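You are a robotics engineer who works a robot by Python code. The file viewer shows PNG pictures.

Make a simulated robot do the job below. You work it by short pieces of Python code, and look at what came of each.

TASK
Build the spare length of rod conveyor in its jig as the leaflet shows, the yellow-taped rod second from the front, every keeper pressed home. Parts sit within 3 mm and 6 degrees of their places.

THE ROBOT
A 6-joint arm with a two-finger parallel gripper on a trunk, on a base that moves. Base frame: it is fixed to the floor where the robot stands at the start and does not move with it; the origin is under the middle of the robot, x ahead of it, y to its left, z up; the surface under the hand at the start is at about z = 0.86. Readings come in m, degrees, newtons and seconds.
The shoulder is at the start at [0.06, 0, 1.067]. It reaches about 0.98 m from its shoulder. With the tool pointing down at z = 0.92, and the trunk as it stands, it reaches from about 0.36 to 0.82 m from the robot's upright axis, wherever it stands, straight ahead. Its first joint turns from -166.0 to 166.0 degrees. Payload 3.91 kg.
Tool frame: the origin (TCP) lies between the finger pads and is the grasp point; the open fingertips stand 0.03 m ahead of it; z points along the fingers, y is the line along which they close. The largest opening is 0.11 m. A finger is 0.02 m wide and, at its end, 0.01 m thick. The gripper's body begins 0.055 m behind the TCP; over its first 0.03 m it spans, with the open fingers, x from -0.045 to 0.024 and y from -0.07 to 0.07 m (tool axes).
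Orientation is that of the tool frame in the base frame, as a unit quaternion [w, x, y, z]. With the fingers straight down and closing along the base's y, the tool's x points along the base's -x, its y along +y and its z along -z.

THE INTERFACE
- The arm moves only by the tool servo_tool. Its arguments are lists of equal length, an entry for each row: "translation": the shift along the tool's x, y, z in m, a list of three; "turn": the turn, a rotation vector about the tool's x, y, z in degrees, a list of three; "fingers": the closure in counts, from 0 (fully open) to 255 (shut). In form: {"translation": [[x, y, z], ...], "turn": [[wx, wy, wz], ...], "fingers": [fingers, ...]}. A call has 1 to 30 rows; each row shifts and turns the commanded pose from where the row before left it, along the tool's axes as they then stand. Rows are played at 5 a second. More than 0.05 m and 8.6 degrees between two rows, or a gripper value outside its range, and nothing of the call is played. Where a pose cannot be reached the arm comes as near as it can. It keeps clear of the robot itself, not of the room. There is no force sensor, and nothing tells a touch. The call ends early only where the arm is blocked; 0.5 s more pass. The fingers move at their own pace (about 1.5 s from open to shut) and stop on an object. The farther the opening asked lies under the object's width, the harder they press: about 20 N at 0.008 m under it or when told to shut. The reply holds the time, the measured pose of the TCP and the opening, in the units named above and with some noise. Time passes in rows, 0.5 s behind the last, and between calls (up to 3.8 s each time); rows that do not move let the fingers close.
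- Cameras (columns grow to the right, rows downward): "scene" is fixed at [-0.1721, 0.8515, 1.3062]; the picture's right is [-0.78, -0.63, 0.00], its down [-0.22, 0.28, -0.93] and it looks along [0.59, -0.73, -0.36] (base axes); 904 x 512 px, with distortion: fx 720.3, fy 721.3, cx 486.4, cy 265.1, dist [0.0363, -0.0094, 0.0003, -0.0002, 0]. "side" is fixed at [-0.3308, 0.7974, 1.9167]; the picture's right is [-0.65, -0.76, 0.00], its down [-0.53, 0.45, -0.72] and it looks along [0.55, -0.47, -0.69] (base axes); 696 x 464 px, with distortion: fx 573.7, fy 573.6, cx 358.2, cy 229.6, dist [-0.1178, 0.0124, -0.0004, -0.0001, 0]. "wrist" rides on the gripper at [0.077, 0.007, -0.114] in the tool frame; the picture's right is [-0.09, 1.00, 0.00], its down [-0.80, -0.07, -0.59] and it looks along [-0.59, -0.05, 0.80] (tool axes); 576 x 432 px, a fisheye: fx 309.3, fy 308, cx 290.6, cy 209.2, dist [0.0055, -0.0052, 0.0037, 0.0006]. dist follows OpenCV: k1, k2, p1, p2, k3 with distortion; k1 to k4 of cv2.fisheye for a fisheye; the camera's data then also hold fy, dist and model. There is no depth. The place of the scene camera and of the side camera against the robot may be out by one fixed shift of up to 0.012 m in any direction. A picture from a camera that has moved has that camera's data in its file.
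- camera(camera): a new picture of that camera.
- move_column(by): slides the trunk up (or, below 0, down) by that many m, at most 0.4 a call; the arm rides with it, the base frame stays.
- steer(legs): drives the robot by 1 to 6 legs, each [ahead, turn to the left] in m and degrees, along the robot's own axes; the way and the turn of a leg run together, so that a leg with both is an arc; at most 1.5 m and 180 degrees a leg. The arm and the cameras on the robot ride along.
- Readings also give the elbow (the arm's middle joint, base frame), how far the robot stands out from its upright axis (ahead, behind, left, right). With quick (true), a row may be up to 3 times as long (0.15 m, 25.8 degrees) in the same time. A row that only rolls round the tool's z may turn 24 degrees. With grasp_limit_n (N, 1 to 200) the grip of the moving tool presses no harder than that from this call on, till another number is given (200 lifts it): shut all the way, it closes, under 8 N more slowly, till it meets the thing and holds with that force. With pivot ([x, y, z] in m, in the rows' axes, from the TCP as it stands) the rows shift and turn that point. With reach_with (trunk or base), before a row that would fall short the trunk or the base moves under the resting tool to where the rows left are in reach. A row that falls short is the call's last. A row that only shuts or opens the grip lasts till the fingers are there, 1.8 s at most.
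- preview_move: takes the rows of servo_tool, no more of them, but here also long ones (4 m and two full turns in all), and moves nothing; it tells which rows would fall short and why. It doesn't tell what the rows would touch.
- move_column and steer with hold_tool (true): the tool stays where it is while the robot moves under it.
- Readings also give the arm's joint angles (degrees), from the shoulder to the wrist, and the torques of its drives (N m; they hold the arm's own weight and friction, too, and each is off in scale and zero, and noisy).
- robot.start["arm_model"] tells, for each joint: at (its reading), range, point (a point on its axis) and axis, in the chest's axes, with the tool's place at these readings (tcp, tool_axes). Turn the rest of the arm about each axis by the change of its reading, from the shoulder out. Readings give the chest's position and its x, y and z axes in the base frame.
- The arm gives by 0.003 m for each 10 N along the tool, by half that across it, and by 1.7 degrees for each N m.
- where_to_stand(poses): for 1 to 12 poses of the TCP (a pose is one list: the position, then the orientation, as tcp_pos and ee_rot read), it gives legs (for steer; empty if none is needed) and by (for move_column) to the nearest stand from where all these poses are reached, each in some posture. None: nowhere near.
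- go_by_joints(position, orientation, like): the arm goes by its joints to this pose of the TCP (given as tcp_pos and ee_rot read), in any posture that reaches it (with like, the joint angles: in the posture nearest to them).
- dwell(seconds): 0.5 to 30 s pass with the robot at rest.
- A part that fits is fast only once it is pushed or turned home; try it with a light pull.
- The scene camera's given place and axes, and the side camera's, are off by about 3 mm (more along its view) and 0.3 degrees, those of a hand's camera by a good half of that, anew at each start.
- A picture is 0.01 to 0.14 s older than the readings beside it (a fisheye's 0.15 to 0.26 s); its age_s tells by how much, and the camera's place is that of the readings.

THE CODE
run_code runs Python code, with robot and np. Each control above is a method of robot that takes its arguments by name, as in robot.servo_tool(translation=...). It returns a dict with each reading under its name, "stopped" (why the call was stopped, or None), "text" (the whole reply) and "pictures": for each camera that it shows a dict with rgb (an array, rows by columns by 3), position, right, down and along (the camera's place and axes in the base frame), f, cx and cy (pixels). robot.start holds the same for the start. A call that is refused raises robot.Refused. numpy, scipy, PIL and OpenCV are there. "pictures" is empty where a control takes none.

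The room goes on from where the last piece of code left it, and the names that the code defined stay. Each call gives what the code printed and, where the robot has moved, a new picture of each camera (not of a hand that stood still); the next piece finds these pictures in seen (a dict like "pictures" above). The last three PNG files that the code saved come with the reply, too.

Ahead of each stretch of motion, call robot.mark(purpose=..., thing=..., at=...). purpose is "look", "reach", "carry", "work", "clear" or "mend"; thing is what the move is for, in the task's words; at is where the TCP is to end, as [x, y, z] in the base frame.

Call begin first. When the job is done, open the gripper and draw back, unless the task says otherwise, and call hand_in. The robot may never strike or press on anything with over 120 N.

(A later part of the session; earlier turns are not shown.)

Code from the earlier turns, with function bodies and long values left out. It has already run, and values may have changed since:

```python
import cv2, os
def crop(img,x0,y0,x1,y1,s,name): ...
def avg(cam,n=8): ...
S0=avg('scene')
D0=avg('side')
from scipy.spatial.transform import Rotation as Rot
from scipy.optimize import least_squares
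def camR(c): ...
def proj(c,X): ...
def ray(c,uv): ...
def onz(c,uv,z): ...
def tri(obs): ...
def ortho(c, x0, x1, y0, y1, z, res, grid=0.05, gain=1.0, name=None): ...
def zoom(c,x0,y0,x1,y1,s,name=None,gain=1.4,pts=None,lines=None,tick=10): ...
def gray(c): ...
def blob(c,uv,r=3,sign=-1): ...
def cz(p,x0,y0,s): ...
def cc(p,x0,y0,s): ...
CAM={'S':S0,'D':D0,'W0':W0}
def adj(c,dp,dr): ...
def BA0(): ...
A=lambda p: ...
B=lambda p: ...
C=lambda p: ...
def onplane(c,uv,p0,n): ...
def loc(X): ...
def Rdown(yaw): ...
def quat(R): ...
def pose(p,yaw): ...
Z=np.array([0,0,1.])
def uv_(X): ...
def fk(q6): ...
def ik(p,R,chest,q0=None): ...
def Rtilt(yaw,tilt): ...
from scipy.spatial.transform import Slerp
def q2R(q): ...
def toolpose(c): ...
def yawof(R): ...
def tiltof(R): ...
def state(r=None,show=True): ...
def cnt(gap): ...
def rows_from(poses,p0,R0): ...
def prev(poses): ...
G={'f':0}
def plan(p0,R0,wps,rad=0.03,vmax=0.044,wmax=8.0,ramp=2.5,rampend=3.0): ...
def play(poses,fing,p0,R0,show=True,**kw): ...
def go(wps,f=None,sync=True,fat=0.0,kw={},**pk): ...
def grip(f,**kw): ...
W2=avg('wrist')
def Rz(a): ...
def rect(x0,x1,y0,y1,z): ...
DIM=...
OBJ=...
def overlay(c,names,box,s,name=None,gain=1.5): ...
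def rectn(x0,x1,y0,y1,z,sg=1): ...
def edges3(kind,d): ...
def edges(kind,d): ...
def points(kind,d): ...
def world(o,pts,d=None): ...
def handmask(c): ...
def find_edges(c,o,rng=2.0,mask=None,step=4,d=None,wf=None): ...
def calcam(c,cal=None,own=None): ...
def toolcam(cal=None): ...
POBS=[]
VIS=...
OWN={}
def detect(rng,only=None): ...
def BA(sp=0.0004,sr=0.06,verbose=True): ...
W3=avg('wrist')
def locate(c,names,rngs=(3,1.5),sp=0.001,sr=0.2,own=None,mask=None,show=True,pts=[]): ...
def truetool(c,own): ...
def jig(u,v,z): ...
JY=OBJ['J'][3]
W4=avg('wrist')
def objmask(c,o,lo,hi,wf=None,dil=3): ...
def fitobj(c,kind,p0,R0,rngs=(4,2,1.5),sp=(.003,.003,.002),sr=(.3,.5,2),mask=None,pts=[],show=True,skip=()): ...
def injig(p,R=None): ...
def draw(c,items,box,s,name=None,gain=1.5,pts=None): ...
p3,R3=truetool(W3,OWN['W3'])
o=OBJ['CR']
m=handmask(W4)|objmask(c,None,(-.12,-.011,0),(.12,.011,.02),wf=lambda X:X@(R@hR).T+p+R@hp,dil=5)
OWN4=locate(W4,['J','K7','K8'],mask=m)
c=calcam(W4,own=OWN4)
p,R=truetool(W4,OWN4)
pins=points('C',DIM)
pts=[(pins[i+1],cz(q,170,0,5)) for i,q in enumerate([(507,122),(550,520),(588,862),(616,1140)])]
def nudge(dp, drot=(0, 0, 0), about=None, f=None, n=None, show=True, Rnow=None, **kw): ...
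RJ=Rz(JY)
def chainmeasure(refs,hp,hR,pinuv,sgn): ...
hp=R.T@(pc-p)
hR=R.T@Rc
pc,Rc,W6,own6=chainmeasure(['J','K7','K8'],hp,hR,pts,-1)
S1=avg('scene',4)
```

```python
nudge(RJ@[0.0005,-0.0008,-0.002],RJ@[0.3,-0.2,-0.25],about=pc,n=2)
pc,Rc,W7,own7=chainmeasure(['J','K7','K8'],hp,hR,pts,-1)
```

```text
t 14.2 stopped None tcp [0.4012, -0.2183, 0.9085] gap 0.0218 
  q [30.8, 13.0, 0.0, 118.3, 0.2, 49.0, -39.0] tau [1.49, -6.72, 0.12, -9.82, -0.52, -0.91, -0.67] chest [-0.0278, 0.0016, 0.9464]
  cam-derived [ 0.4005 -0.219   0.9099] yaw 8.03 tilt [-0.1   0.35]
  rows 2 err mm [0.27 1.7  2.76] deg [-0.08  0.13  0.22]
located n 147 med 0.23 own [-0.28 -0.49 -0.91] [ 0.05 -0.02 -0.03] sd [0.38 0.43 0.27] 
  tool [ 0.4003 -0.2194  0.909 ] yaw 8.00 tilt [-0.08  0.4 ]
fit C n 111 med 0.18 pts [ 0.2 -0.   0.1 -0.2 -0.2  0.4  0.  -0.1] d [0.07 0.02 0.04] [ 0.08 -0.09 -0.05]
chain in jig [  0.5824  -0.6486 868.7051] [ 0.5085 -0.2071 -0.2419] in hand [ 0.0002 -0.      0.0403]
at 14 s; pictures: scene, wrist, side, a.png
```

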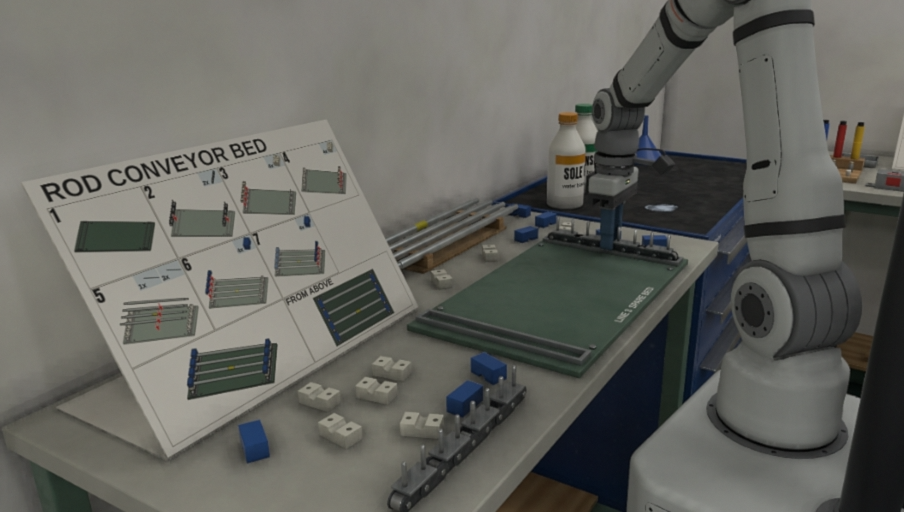

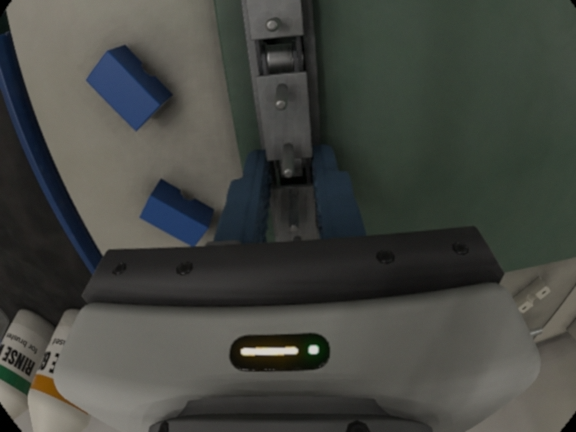

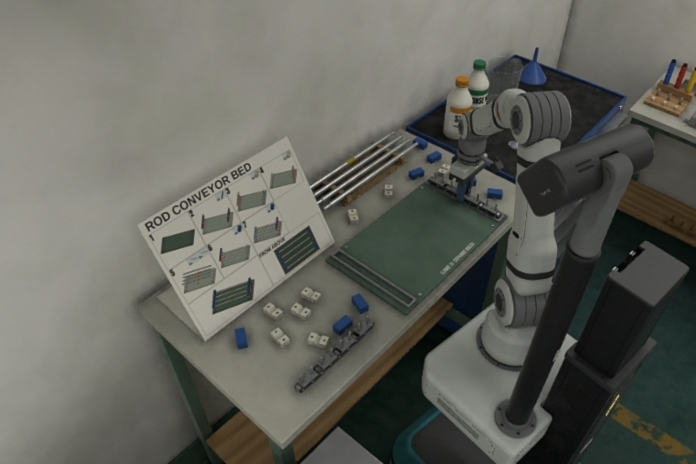

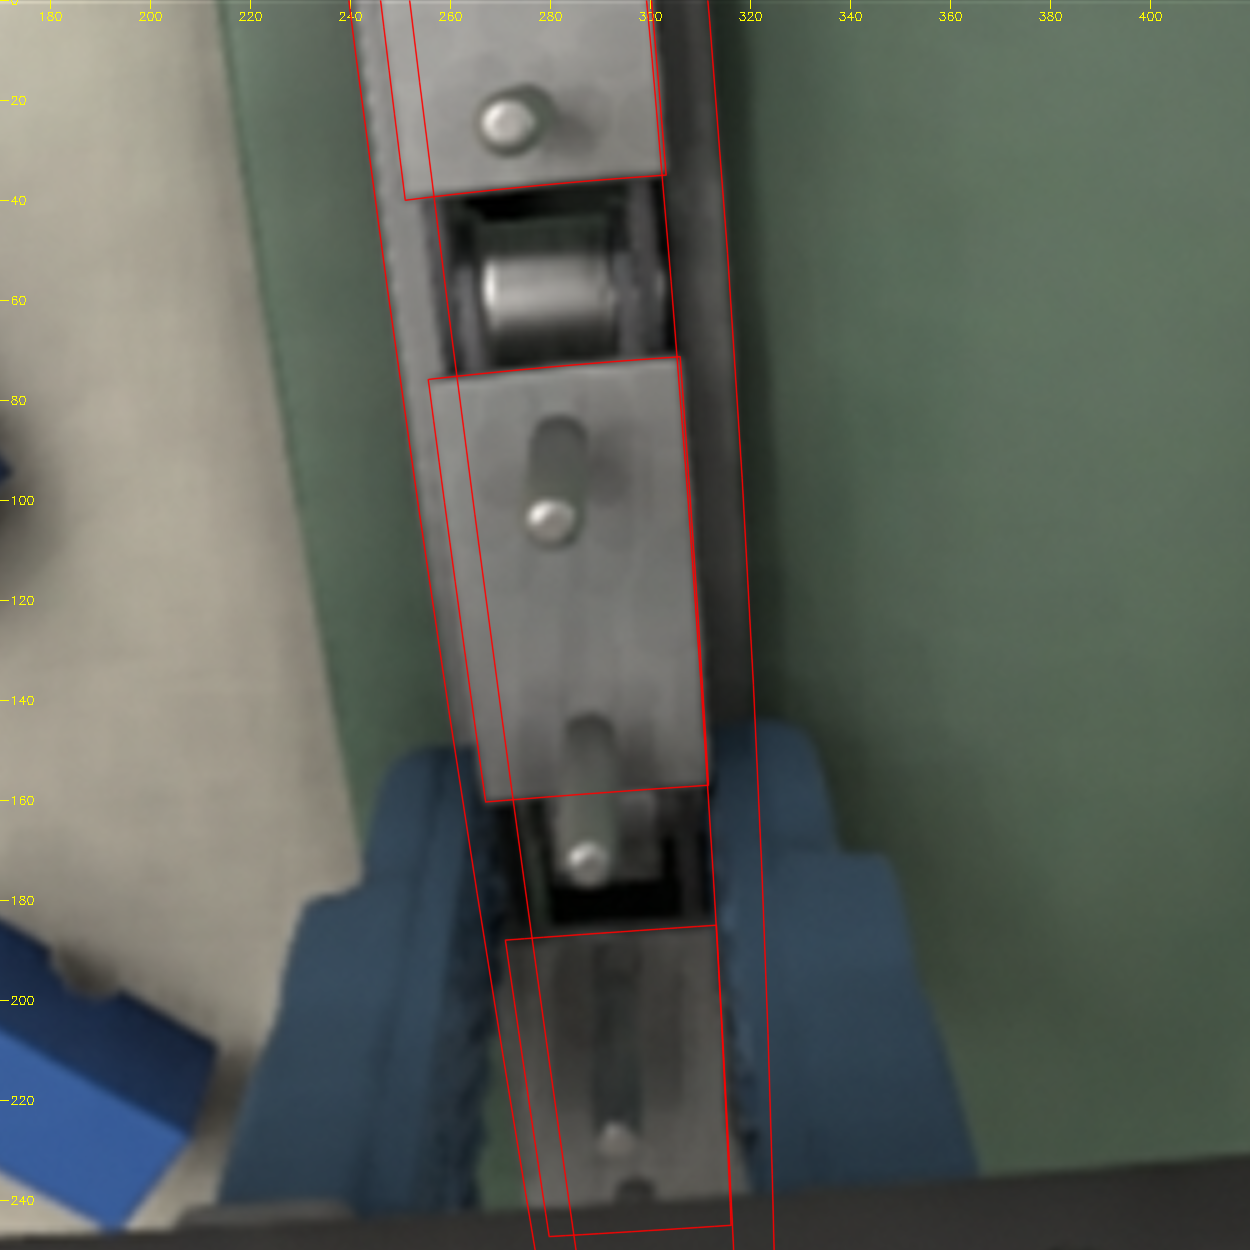

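```python
S=calcam(S0);D=calcam(D0)
def seg(a,b,n=20): return np.linspace(a,b,n)
def jl(c,u0,v0,u1,v1,z): return proj(c,np.array([jig(u,v,z) for u,v in seg((u0,v0),(u1,v1))]))
for top,bot in [((1254,540),(1254,577)),((48,210),(48,245))]:
    b=onz(S,A(bot),DIM['zt']);print(injig(b),[ (h,np.round(proj(S,b+[0,0,h])-A(top),2)) for h in (0.008,0.009,0.01)])
zoom(S,555,335,605,385,20,'a.png',gain=2,tick=5)
c=calcam(W3,own=OWN['W3']);zoom(c,440,0,560,120,10,'b.png',gain=2)
c=calcam(W2,own=OWN['W2']);zoom(c,400,170,490,235,14,'c.png',gain=2)
```

```text
[-0.1281  0.2242  0.8576] [(0.008, array([ 0.28, -0.58])), (0.009, array([ 0.32, -1.32])), (0.01, array([ 0.35, -2.05]))]
[0.1286 0.2256 0.8576] [(0.008, array([-0.24, -0.27])), (0.009, array([-0.27, -0.93])), (0.01, array([-0.3 , -1.59]))]
at 14 s; pictures: a.png, b.png, c.png
```

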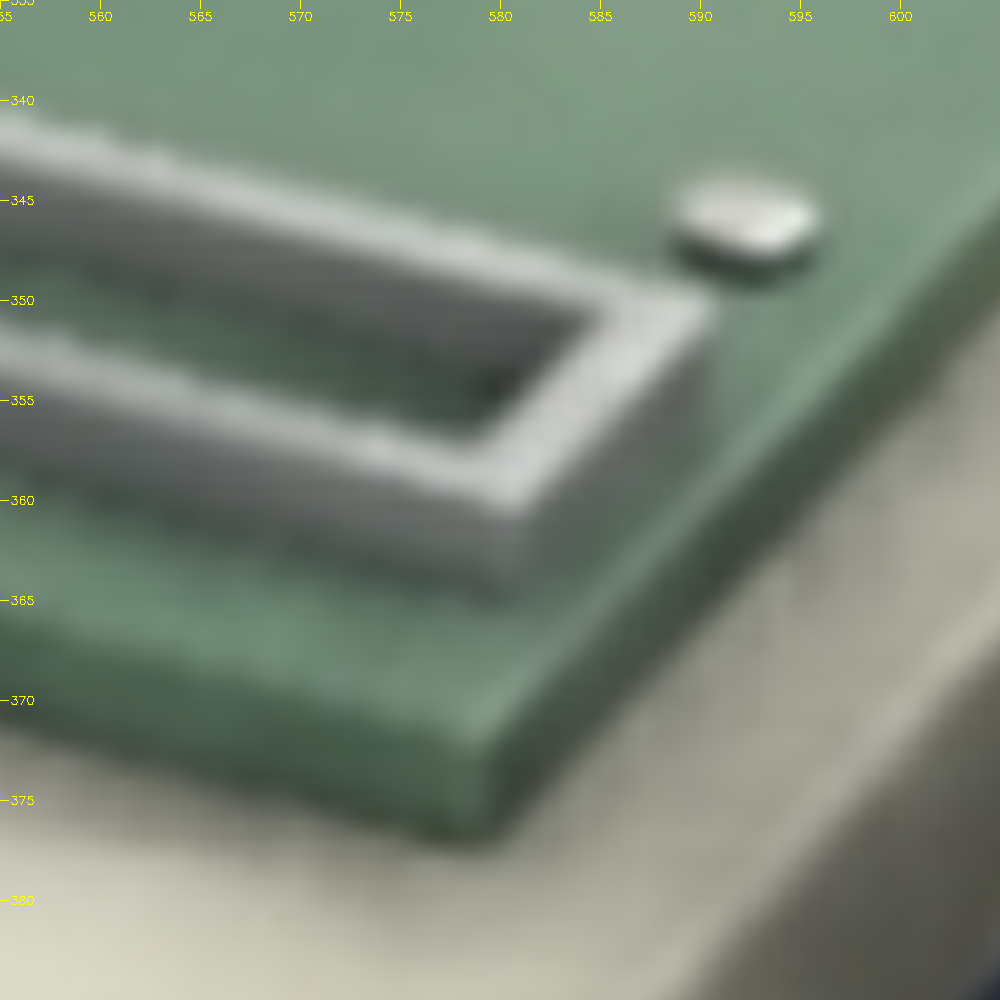

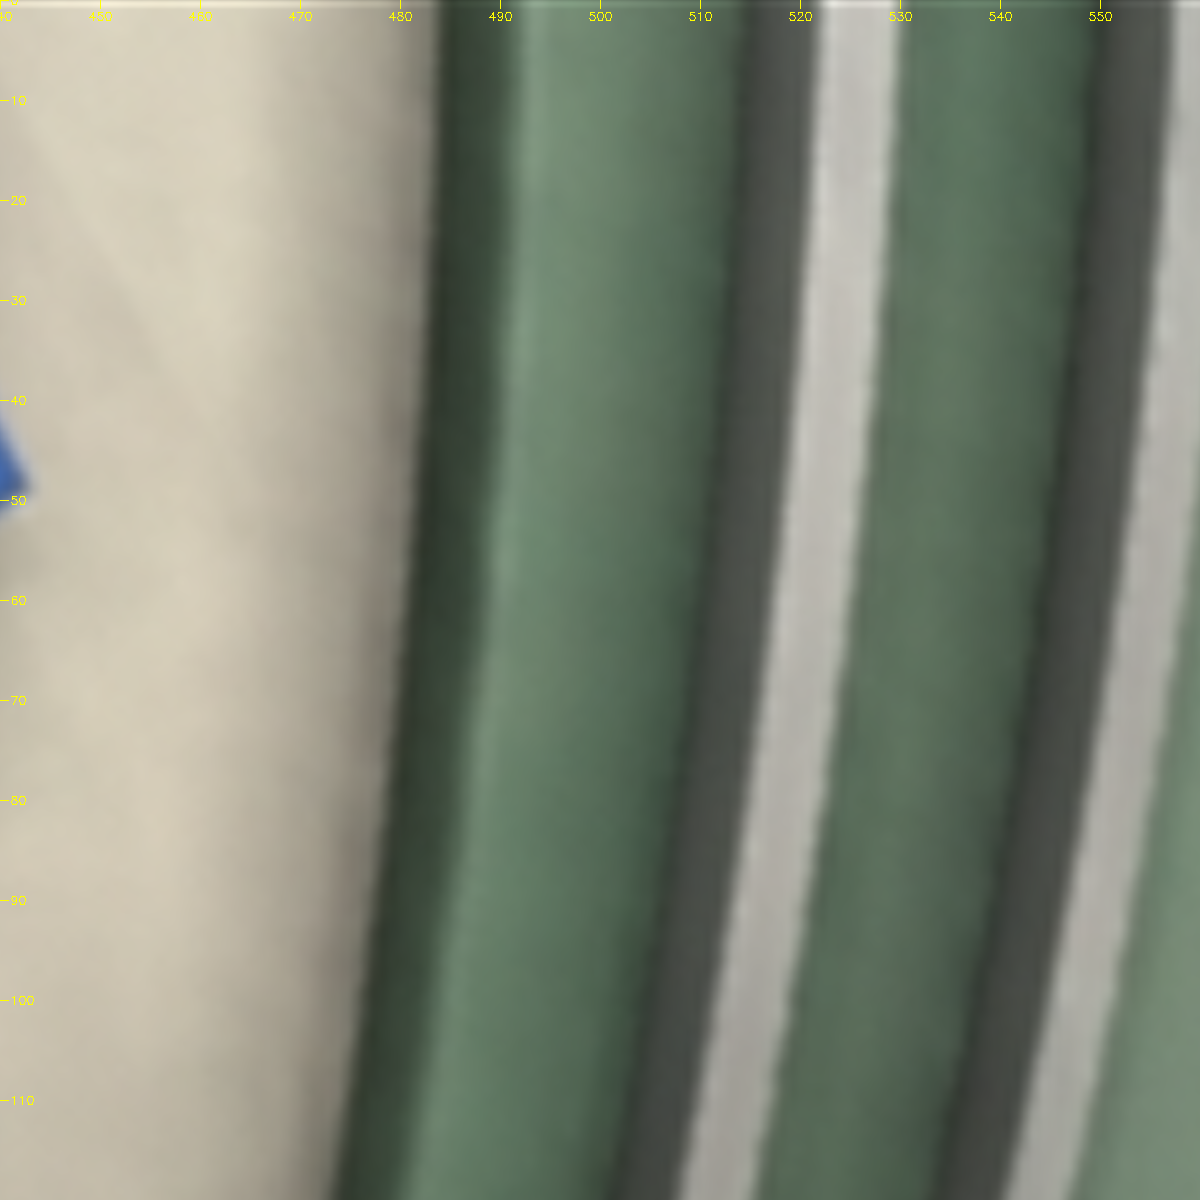

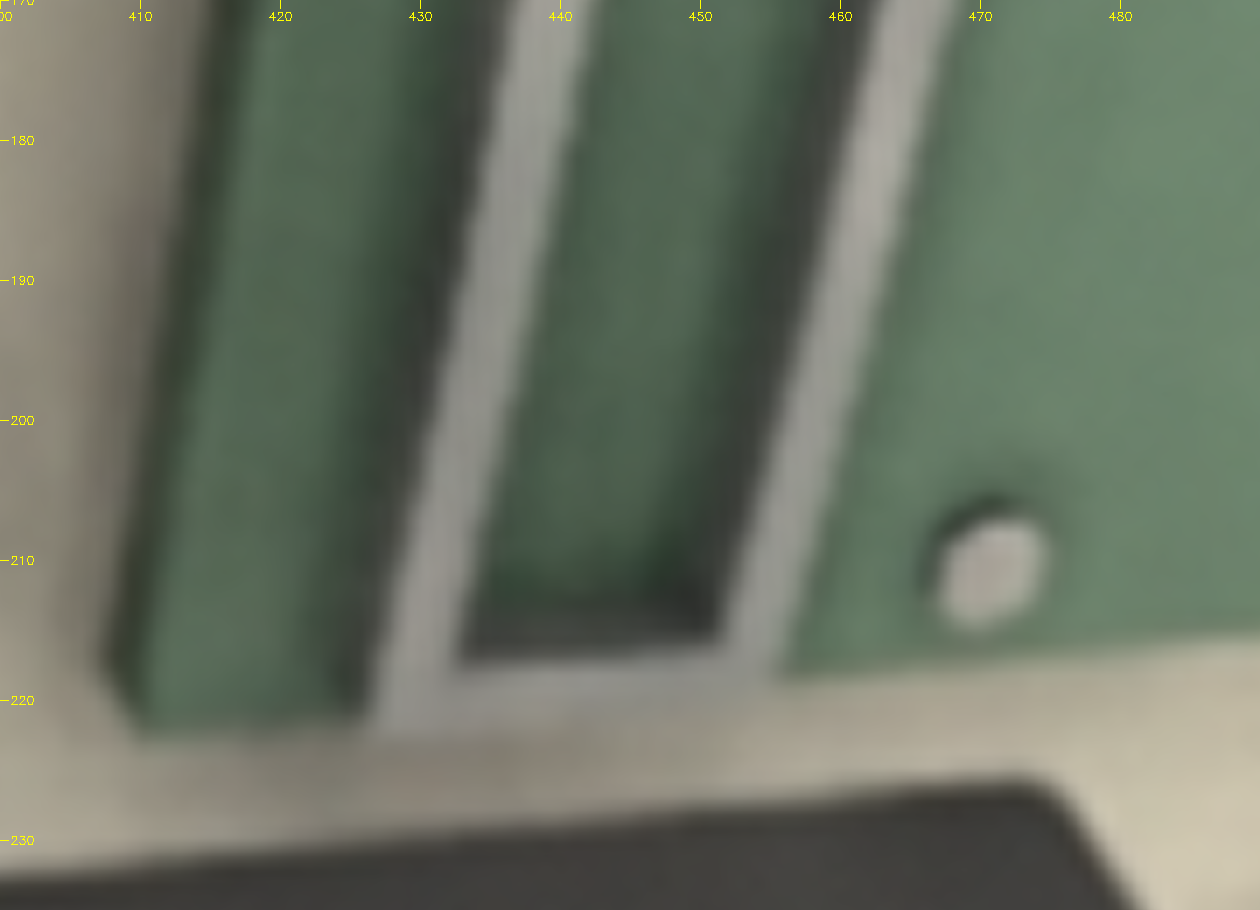

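```python
def release(relief,gap,up,thing,hold=2,direction=None,show=True):
    p,R=state(show=False);d=Z if direction is None else np.asarray(direction)
    robot.mark(purpose='clear',thing=thing,at=[float(x) for x in p+d*up])
    p0=p-np.asarray(relief)
    poses=[(p,R)]*(1+hold)+plan(p,R,[(p+d*up,R)],vmax=0.03,ramp=2,rampend=1.5)
    return play(poses,cnt(gap),p0,R,show=show)
release([0,0,0.0045],0.032,0.05,'right chain')
S1=avg('scene',6);D1=avg('side',6);W8=avg('wrist');W8['gap']=0.032
OBJ['CR0']=OBJ['CR']
pj=jig(0,-DIM['tS']/2,0);OBJ['CR2']=['C',pj[0],pj[1],JY,0.009]
overlay(calcam(S1),['J','CR2'],(520,160,720,290),7,'b.png')
overlay(calcam(W8),['J','CR2'],(170,0,420,250),5,'a.png')
```

```text
t 16.0 stopped None tcp [0.4028, -0.2213, 0.957] gap 0.0319 
  q [30.9, 9.2, 0.0, 114.4, 0.2, 56.6, -39.1] tau [-0.1, -9.78, 0.15, -10.23, 0.05, 0.26, -0.51] chest [-0.0257, 0.0009, 0.9477]
  cam-derived [ 0.4007 -0.2196  0.9578] yaw 8.05 tilt [-0.18  0.23]
  rows 7 err mm [ 0.14 -0.64 -2.12] deg [-0.13  0.08  0.01]
at 16 s; pictures: scene, wrist, side, b.png, a.png
```

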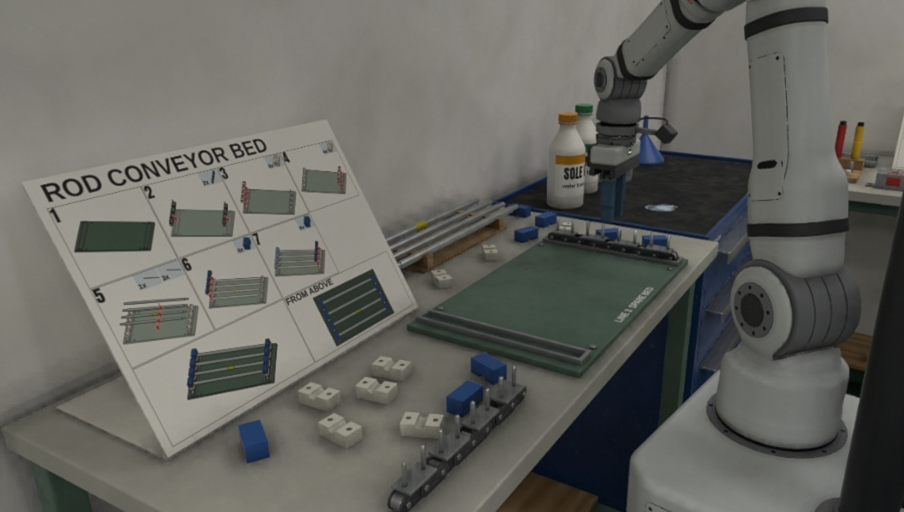

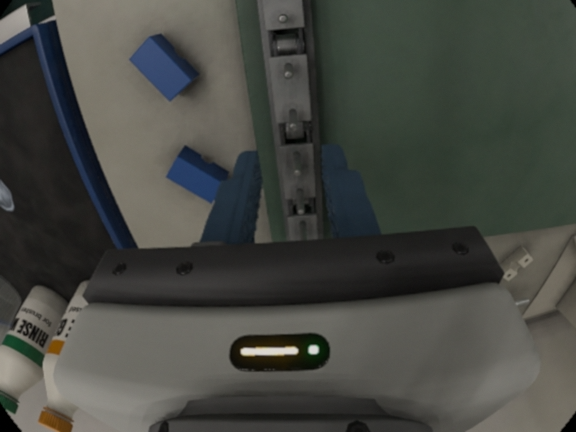

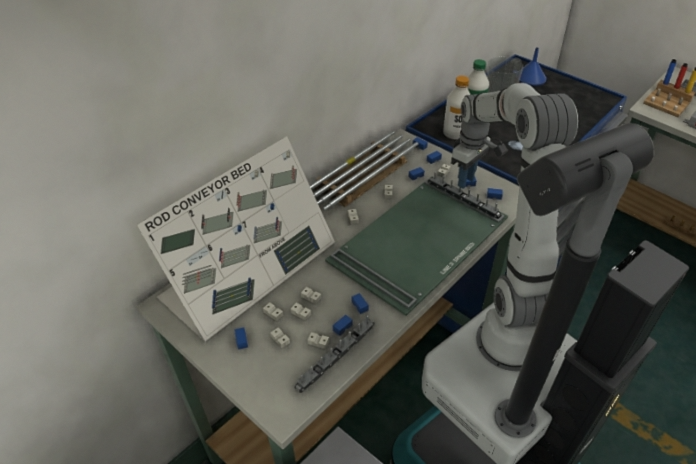

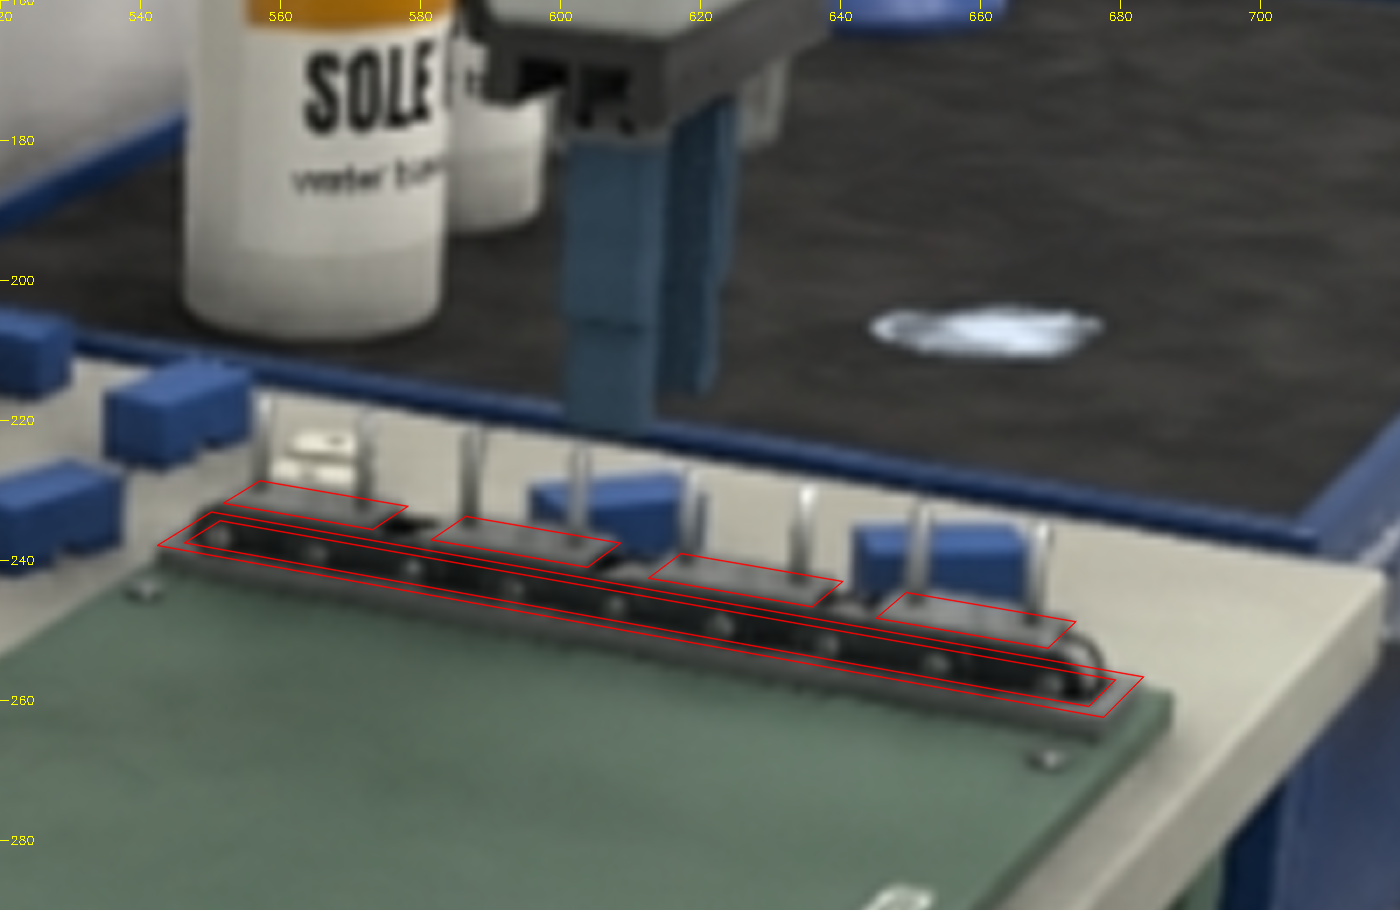

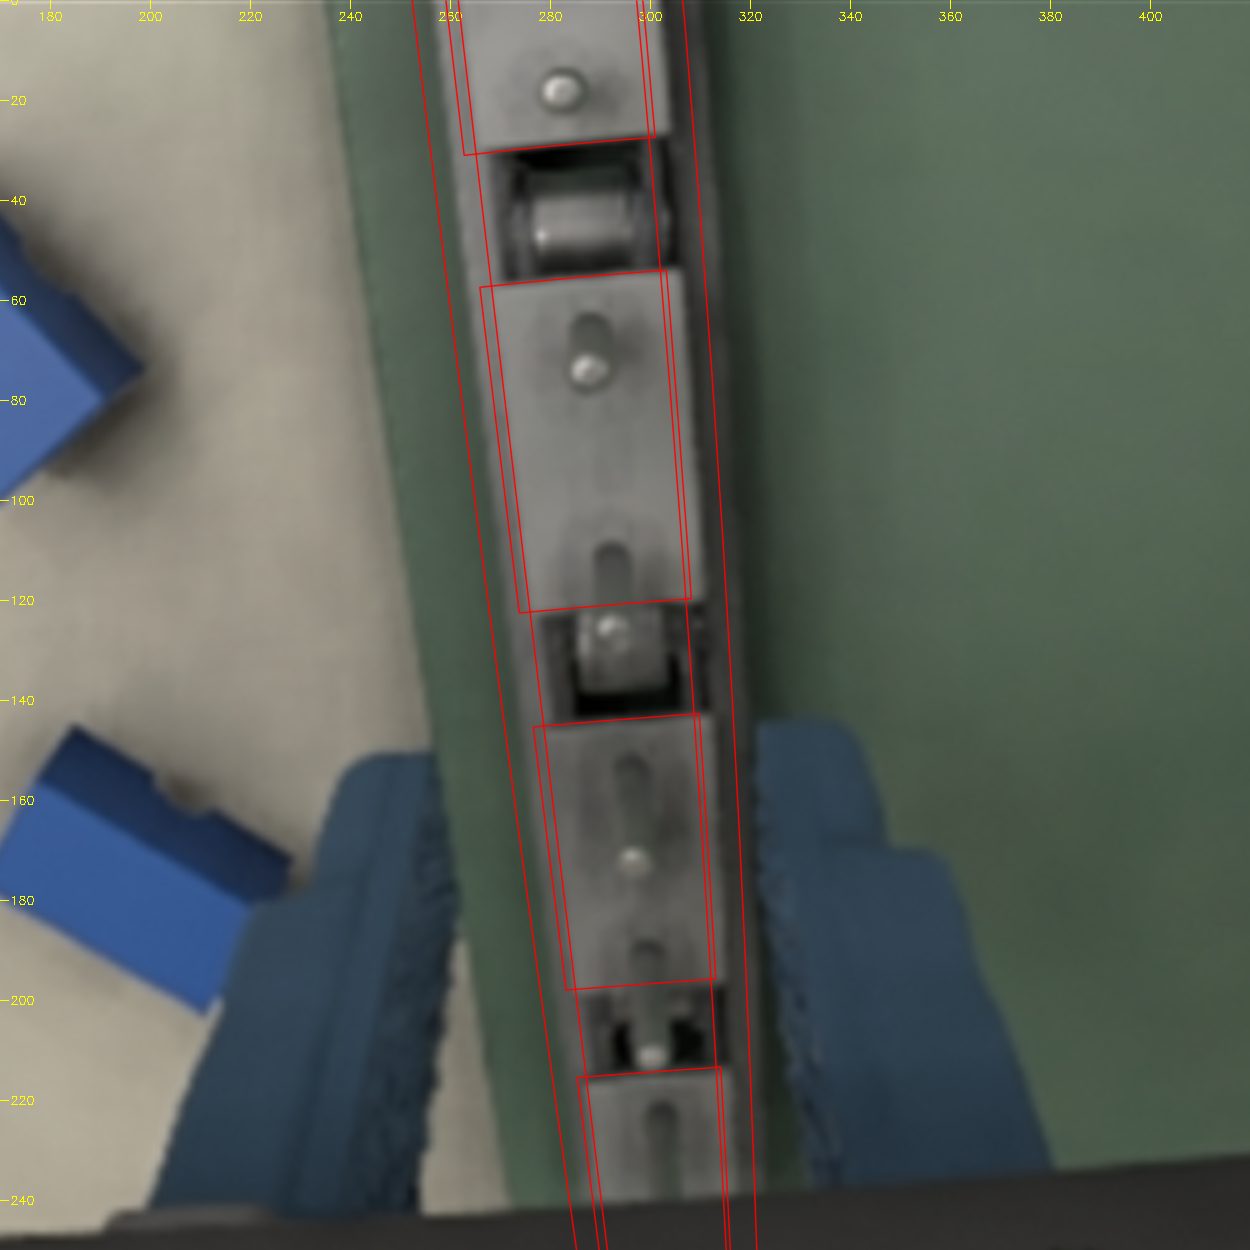

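```python
own8=locate(W8,['J','K7','K8'],rngs=(5,2,1.5),sp=0.002,mask=handmask(W8)|objmask(calcam(W8),OBJ['CR2'],(-.12,-.010,0),(.12,.013,.02),dil=3))
c=calcam(W8,own=own8);o=OBJ['CR2']
pts8=[(pins[i+1],cz(q,170,0,5)) for i,q in enumerate([(561,90),(589,370),(611,630),(634,861),(651,1055)])]
pc,Rc=fitobj(c,'C',world(o,[0,0,0]),Rz(o[3]),pts=pts8,sr=(.3,.3,1));print(injig(pc,Rc))
def rivets(c,o,uvs):
    for uv in uvs:
        b=blob(c,uv,1,sign=1);X=onplane(c,b,world(o,[0,0.0098,0]),Rz(o[3])[:,1]);q=Rz(o[3]).T@(X-[o[1],o[2],DIM['zt']]);print(np.round(q[[0,2]]*1000,1),end=' ')
    print()
rivets(calcam(S0),OBJ['CR'],[cz(p,400,190,5) for p in [(862,152),(926,166),(991,177),(1127,198),(1195,211),(1411,245)]])
rivets(calcam(S1),['C',pc[0],pc[1],JY],[cz(p,520,160,7) for p in [(218,537),(317,553),(413,566),(515,588),(617,604),(721,625),(828,643),(936,663),(1050,683)]])
```

```text
located n 165 med 0.21 own [ 0.55 -1.98 -0.2 ] [-0.01 -0.15 -0.04] sd [0.53 0.62 0.37] 
  tool [ 0.4015 -0.2217  0.9578] yaw 8.01 tilt [-0.02  0.21]
fit C n 156 med 0.20 pts [ 0.1  0.2 -0.1 -0.   0.4 -0.  -0.1 -0.2 -0.   0.3] d [ 0.4  -0.69  1.45] [ 0.18 -0.04 -0.19]
(array([ 0.0004, -0.196 ,  0.8681]), array([ 0.1827, -0.036 , -0.1911]))
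[112.5   3.8] [82.4  8.1] [54.9  8.4] [-0.   8.6] [-27.2   8.4] [-109.4    7.9] 
[109.4  18.7] [81.4 18.8] [54.9 19.6] [27.3 17.8] [ 0.3 19.3] [-27.7  19.3] [-54.9  18.9] [-82.   19.3] [-109.6   16.7]
at 16 s; pictures: none, as the robot has not moved
```

```python
OBJ['CR2']=['C',pc[0],pc[1],JY-0.15,0.0103]
o=OBJ['CL']
robot.mark(purpose='reach',thing='left chain',at=[o[1],o[2],0.898])
p,R=state(show=False)
go([((0.385,0.05,0.985),Rdown(45)),((o[1]+0.01,o[2]-0.02,0.975),Rdown(o[3])),((o[1],o[2],0.945),Rdown(o[3]))],rad=0.12)
W9=avg('wrist');W9['gap']=0.032;CAM['W9']=W9
overlay(calcam(W9),['CL','K1','K2','K3','S1','S2','S3','S4','S5'],(0,0,400,250),3.8,'a.png')
```

```text
t 20.0 stopped None tcp [0.2287, 0.3709, 0.9453] gap 0.0319 
  q [-62.3, 8.6, 0.0, 117.3, -0.4, 54.1, -35.6] tau [0.21, -8.55, 0.01, -10.29, 0.22, 0.17, -0.61] chest [-0.0259, 0.0009, 0.9478]
  cam-derived [0.228  0.3703 0.9462] yaw 98.14 tilt [ 0.26 -0.1 ]
  rows 18 err mm [-2.16 -1.04  1.25] deg [-0.1  -0.26  0.11]
at 20 s; pictures: scene, wrist, side, a.png
```

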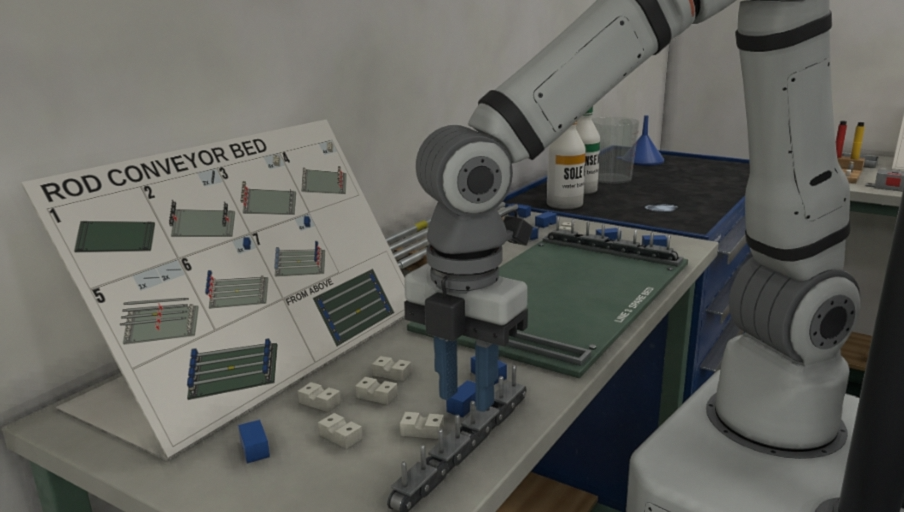

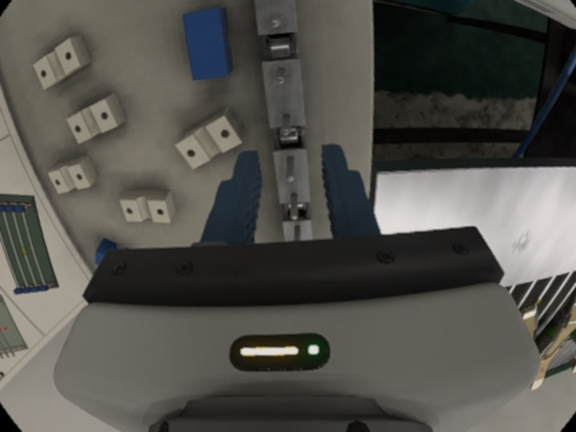

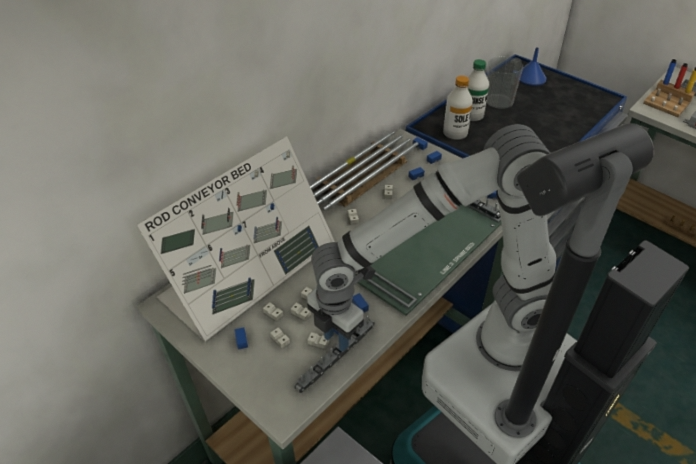

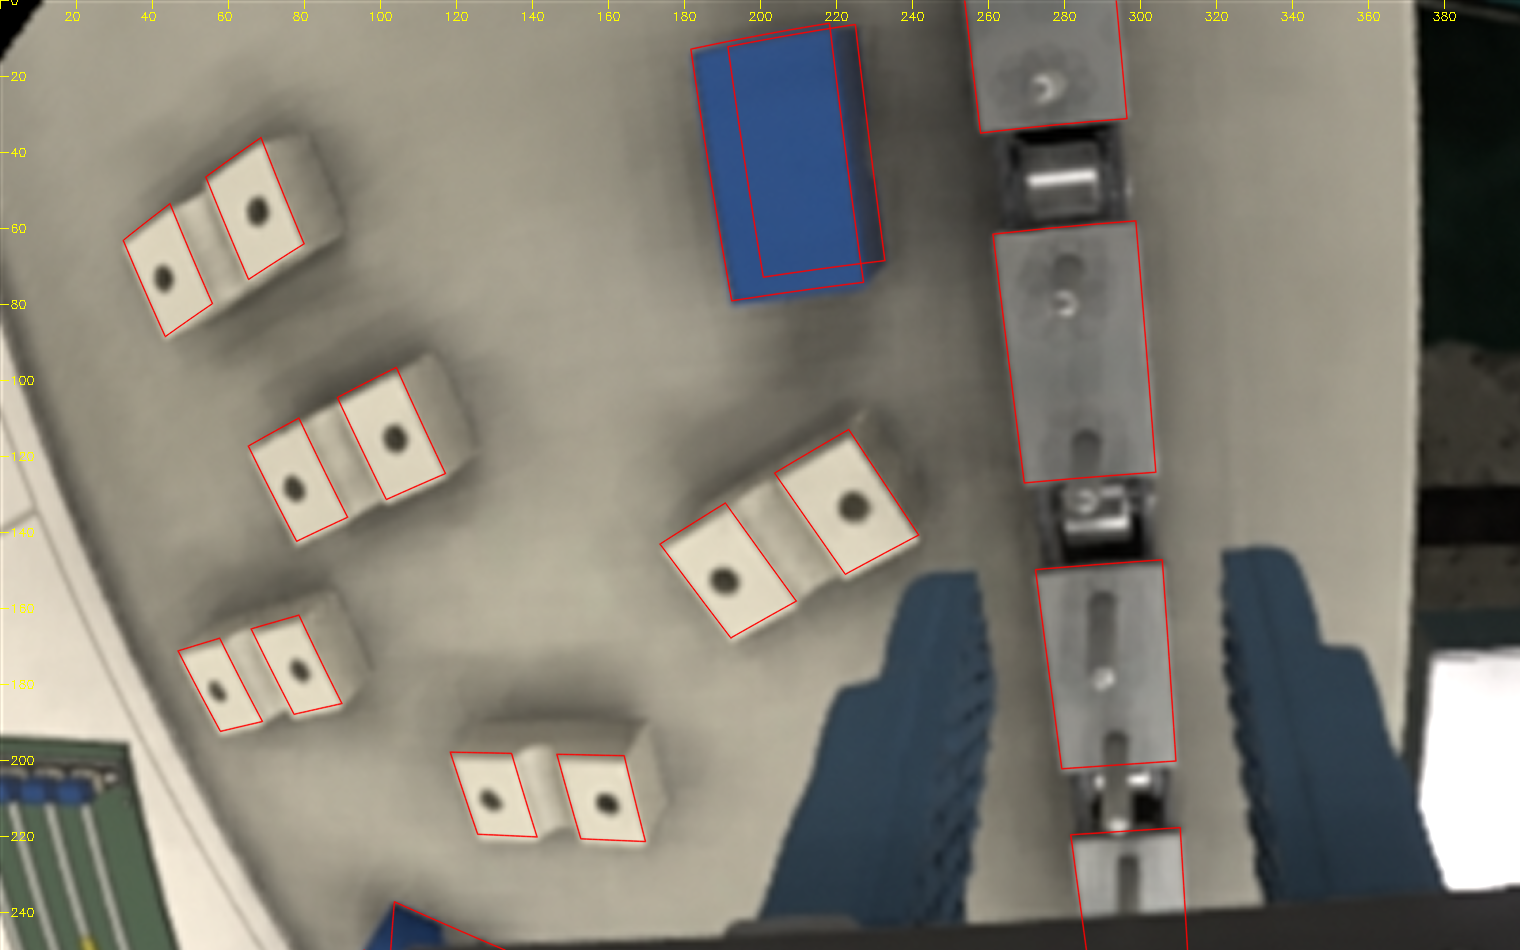

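```python
def hole(c,uv,r=7):
    g=gray(c);u,v=uv;i0,j0=int(round(v)),int(round(u));I,J=np.mgrid[-r:r+1,-r:r+1]
    w=g[i0-r:i0+r+1,j0-r:j0+r+1];ins=np.hypot(I,J)<=r
    lo=w[np.hypot(I,J)<=3].min();hi=np.percentile(w[ins],75)
    from scipy.ndimage import label,binary_dilation
    lab,_=label(w<(lo+hi)/2);ii=np.unravel_index(np.argmin(np.where(np.hypot(I,J)<=3,w,999)),w.shape)
    m=binary_dilation(lab==lab[ii],iterations=1)
    ww=np.clip((hi-w)/(hi-lo)-0.25,0,0.5)*m
    return np.array([j0+(ww*J).sum()/ww.sum(),i0+(ww*I).sum()/ww.sum()])
VIS['W9']=['CL','K2','S1','S2','S3','S4','S5']
c=calcam(W9)
for n in ['S1','S2','S3','S4','S5']:
    for j in (0,1):
        u=proj(c,world(OBJ[n],points('S',DIM)[j]));h=hole(W9,u,5);POBS.append(('W9',n,j,h,0.25))
OWN['W9']=locate(W9,VIS['W9'])
detect(1.5);BA(sp=0.0007,sr=0.1)
o=OBJ['CL'];pt,Rt=truetool(W9,OWN['W9']);print('\n',pt,yawof(Rt),tiltof(Rt))
def goto_true(pt,Rt,wps,**kw):
    # plan from the visually located pose
    poses=plan(pt,Rt,wps,**{k:v for k,v in kw.items() if k not in('f','show','fat')})
    f=kw.get('f',G['f']);fing=[G['f'] if i<kw.get('fat',0)*len(poses) else f for i in range(len(poses))]
    return play(poses,fing,pt,Rt,show=kw.get('show',True))
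```

```text
located n 275 med 0.24 own [ 0.03 -0.04 -0.49] [-0.17 -0.06 -0.09] sd [0.25 0.3  0.27] 
  tool [0.2283 0.3699 0.9455] yaw 98.05 tilt [ 0.32 -0.27]
S J 282 rms 0.23 med 0.25 | S K1 24 rms 0.15 med 0.07 | S K2 28 rms 0.16 med 0.07 | S K3 18 rms 0.11 med 0.11 | S K4 16 rms 0.31 med 0.22 | S K5 12 rms 0.37 med 0.20 | S K7 15 rms 0.20 med 0.17 | S K8 14 rms 0.20 med 0.25 | S S1 14 rms 0.07 med 0.05 | S S2 18 rms 0.11 med 0.16 | S S3 16 rms 0.08 med 0.08 | S S4 16 rms 0.12 med 0.12 | S S5 15 rms 0.18 med 0.11 | D J 169 rms 0.11 med 0.17 | D K1 14 rms 0.22 med 0.09 | D K2 16 rms 0.19 med 0.08 | D K3 9 rms 0.18 med 0.11 | D K4 11 rms 0.21 med 0.16 | D K5 9 rms 0.17 med 0.14 | D K7 11 rms 0.26 med 0.12 | D K8 9 rms 0.08 med 0.05 | D S1 8 rms 0.13 med 0.07 | D S2 8 rms 0.19 med 0.11 | D S3 8 rms 0.12 med 0.09 | D S4 8 rms 0.16 med 0.10 | D S5 8 rms 0.07 med 0.06 | W0 J 196 rms 0.15 med 0.12 | W0 CR 41 rms 0.38 med 0.19 | W0 K4 24 rms 0.14 med 0.08 | W0 K5 20 rms 0.16 med 0.11 | W0 K6 20 rms 0.23 med 0.15 | W0 K7 22 rms 0.34 med 0.12 | W0 S6 11 rms 0.14 med 0.10 | W0 S7 11 rms 0.08 med 0.07 | W0 S8 10 rms 0.09 med 0.07 | W1 J 238 rms 0.19 med 0.17 | W1 CR 37 rms 0.37 med 0.20 | W1 K4 28 rms 0.14 med 0.09 | W1 K5 18 rms 0.30 med 0.15 | W1 K7 30 rms 0.10 med 0.09 | W1 K8 39 rms 0.18 med 0.10 | W1 S6 11 rms 0.08 med 0.04 | W1 S7 20 rms 0.11 med 0.03 | W2 J 230 rms 0.09 med 0.06 | W2 CR 102 rms 0.24 med 0.17 | W2 K7 30 rms 0.07 med 0.04 | W2 K8 17 rms 0.09 med 0.09 | W3 J 225 rms 0.07 med 0.05 | W3 CR 111 rms 0.29 med 0.19 | W3 K7 36 rms 0.10 med 0.06 | W3 K8 28 rms 0.13 med 0.06 | W9 CL 123 rms 0.36 med 0.22 | W9 K2 41 rms 0.07 med 0.07 | W9 S1 20 rms 0.07 med 0.07 | W9 S2 21 rms 0.07 med 0.05 | W9 S3 21 rms 0.12 med 0.09 | W9 S4 25 rms 0.13 med 0.08 | W9 S5 24 rms 0.08 med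 0.12 | 
cost 103.50823286720416
{'sh': array([-0.0057, -0.0047, -0.0082]), 'S': array([-0.0018, -0.0025, -0.0024,  0.0021, -0.0011, -0.0026]), 'D': array([ 0.0003,  0.0013,  0.0003, -0.0035,  0.0015,  0.0005]), 'M': array([-0.0004, -0.    ,  0.0012,  0.0015, -0.002 ,  0.0014])}
{'zt': np.float64(857.55), 'kL': np.float64(41.91), 'kW': np.float64(21.88), 'kH': np.float64(18.92), 'sH': np.float64(14.73), 'pitch': np.float64(29.09), 'pL': np.float64(42.08), 'pW': np.float64(21.78), 'cH': np.float64(19.37), 'tLi': np.float64(238.15), 'tWi': np.float64(21.0), 'tLo': np.float64(248.5), 'tWo': np.float64(31.88), 'tH': np.float64(15.72), 'tS': np.float64(390.83), 'sL': np.float64(42.32), 'sW': np.float64(22.35), 'sG': np.float64(11.08), 'pinH': np.float64(44.68)}
W0 [ 0.23 -0.11  0.49] [-0.01 -0.05 -0.02]
W1 [-0.37  0.56 -0.  ] [-0.02 -0.02  0.01]
W2 [ 0.59  0.24 -0.14] [ 0.05 -0.01  0.01]
W3 [-0.43 -0.45  0.47] [-0.02 -0.01 -0.  ]
W9 [ 0.06 -0.18 -0.7 ] [-0.03 -0.02 -0.02]
CL [ 0.2302  0.3713 97.9577]; CR [ 0.4374 -0.3511  7.9192]; J [ 0.372  -0.025   8.0368]; K1 [  0.3037   0.242  -10.8472]; K2 [  0.2812   0.3122 -83.1849]; K3 [  0.3968   0.5077 -24.602 ]; K4 [ 0.5682 -0.2018 80.1128]; K5 [ 0.5914 -0.3005 87.1739]; K6 [ 0.6704 -0.3189  7.6849]; K7 [ 0.4447 -0.292  55.7985]; K8 [ 0.3593 -0.3088 40.4462]; S1 [ 0.3979  0.3133 17.9936]; S2 [ 0.3745  0.3604 17.3125]; S3 [ 0.4152  0.4099 11.3606]; S4 [0.3448 0.4394 1.544 ]; S5 [ 0.2843  0.3788 30.7328]; S6 [  0.5458   0.0598 -29.2522]; S7 [  0.5616  -0.0841 -43.4803]; S8 [  0.5276  -0.2771 -71.1482]; 
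 [0.2282 0.3701 0.9455] 98.12206161743812 [ 0.2789 -0.1337]
at 20 s; pictures: none, as the robot has not moved
```

```python
def descend_grip(pt,Rt,target,R1,f,via=None,vmax=0.025):
    poses=plan(pt,Rt,([via] if via else [])+[(target,R1)],vmax=vmax,ramp=2,rampend=2.5,rad=0.01)
    fing=[G['f']]*len(poses)+[G['f'],f];poses=poses+[poses[-1]]*2
    return play(poses,fing,pt,Rt)
JY=OBJ['J'][3];RJ=Rz(JY)
descend_grip(pt,Rt,np.array([o[1],o[2],0.8982]),Rdown(o[3]),cnt(0.010),via=(np.array([o[1],o[2],0.925]),Rdown(o[3])))
Wg=avg('wrist',4);Wg['gap']=0.021
owng=locate(Wg,['K2','S1','S2','S4'],rngs=(5,2,1.5),sp=0.0015);pg,Rg=truetool(Wg,owng);c=calcam(Wg,own=owng)
pc,Rc=fitobj(c,'C',np.array([o[1],o[2],DIM['zt']]),Rz(o[3]),sp=(.002,.002,.0005),sr=(.2,.1,1))
hp=Rg.T@(pc-pg);hR=Rg.T@Rc;print('in hand',hp,np.degrees(Rot.from_matrix(np.diag([-1,1,-1.])@hR).as_rotvec()))
draw(c,[('C',pc,Rc)],(170,0,420,250),5,'a.png')
```

```text
t 22.0 stopped None tcp [0.2309, 0.372, 0.899] gap 0.0217 
  q [-62.0, 12.8, 0.0, 120.4, 0.2, 46.6, -36.3] tau [-0.17, -9.82, -0.11, -9.49, 0.09, 0.28, -0.54] chest [-0.0258, 0.001, 0.9477]
  cam-derived [0.2313 0.3729 0.8985] yaw 98.16 tilt [-0.08  0.21]
  rows 7 err mm [1.1  1.64 0.29] deg [0.21 0.08 0.2 ]
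located n 122 med 0.07 own [-1.36 -1.27 -0.28] [ 0.08 -0.02 -0.02] sd [0.21 0.27 0.35] 
  tool [0.23   0.3718 0.8983] yaw 98.14 tilt [-0.05  0.29]
fit C n 125 med 0.19 pts [] d [-0.16  0.07  0.56] [-0.01  0.01  0.04]
in hand [ 0.0009 -0.0001  0.0402] [-0.0191  0.3019 -0.1386]
at 22 s; pictures: scene, wrist, side, a.png
```

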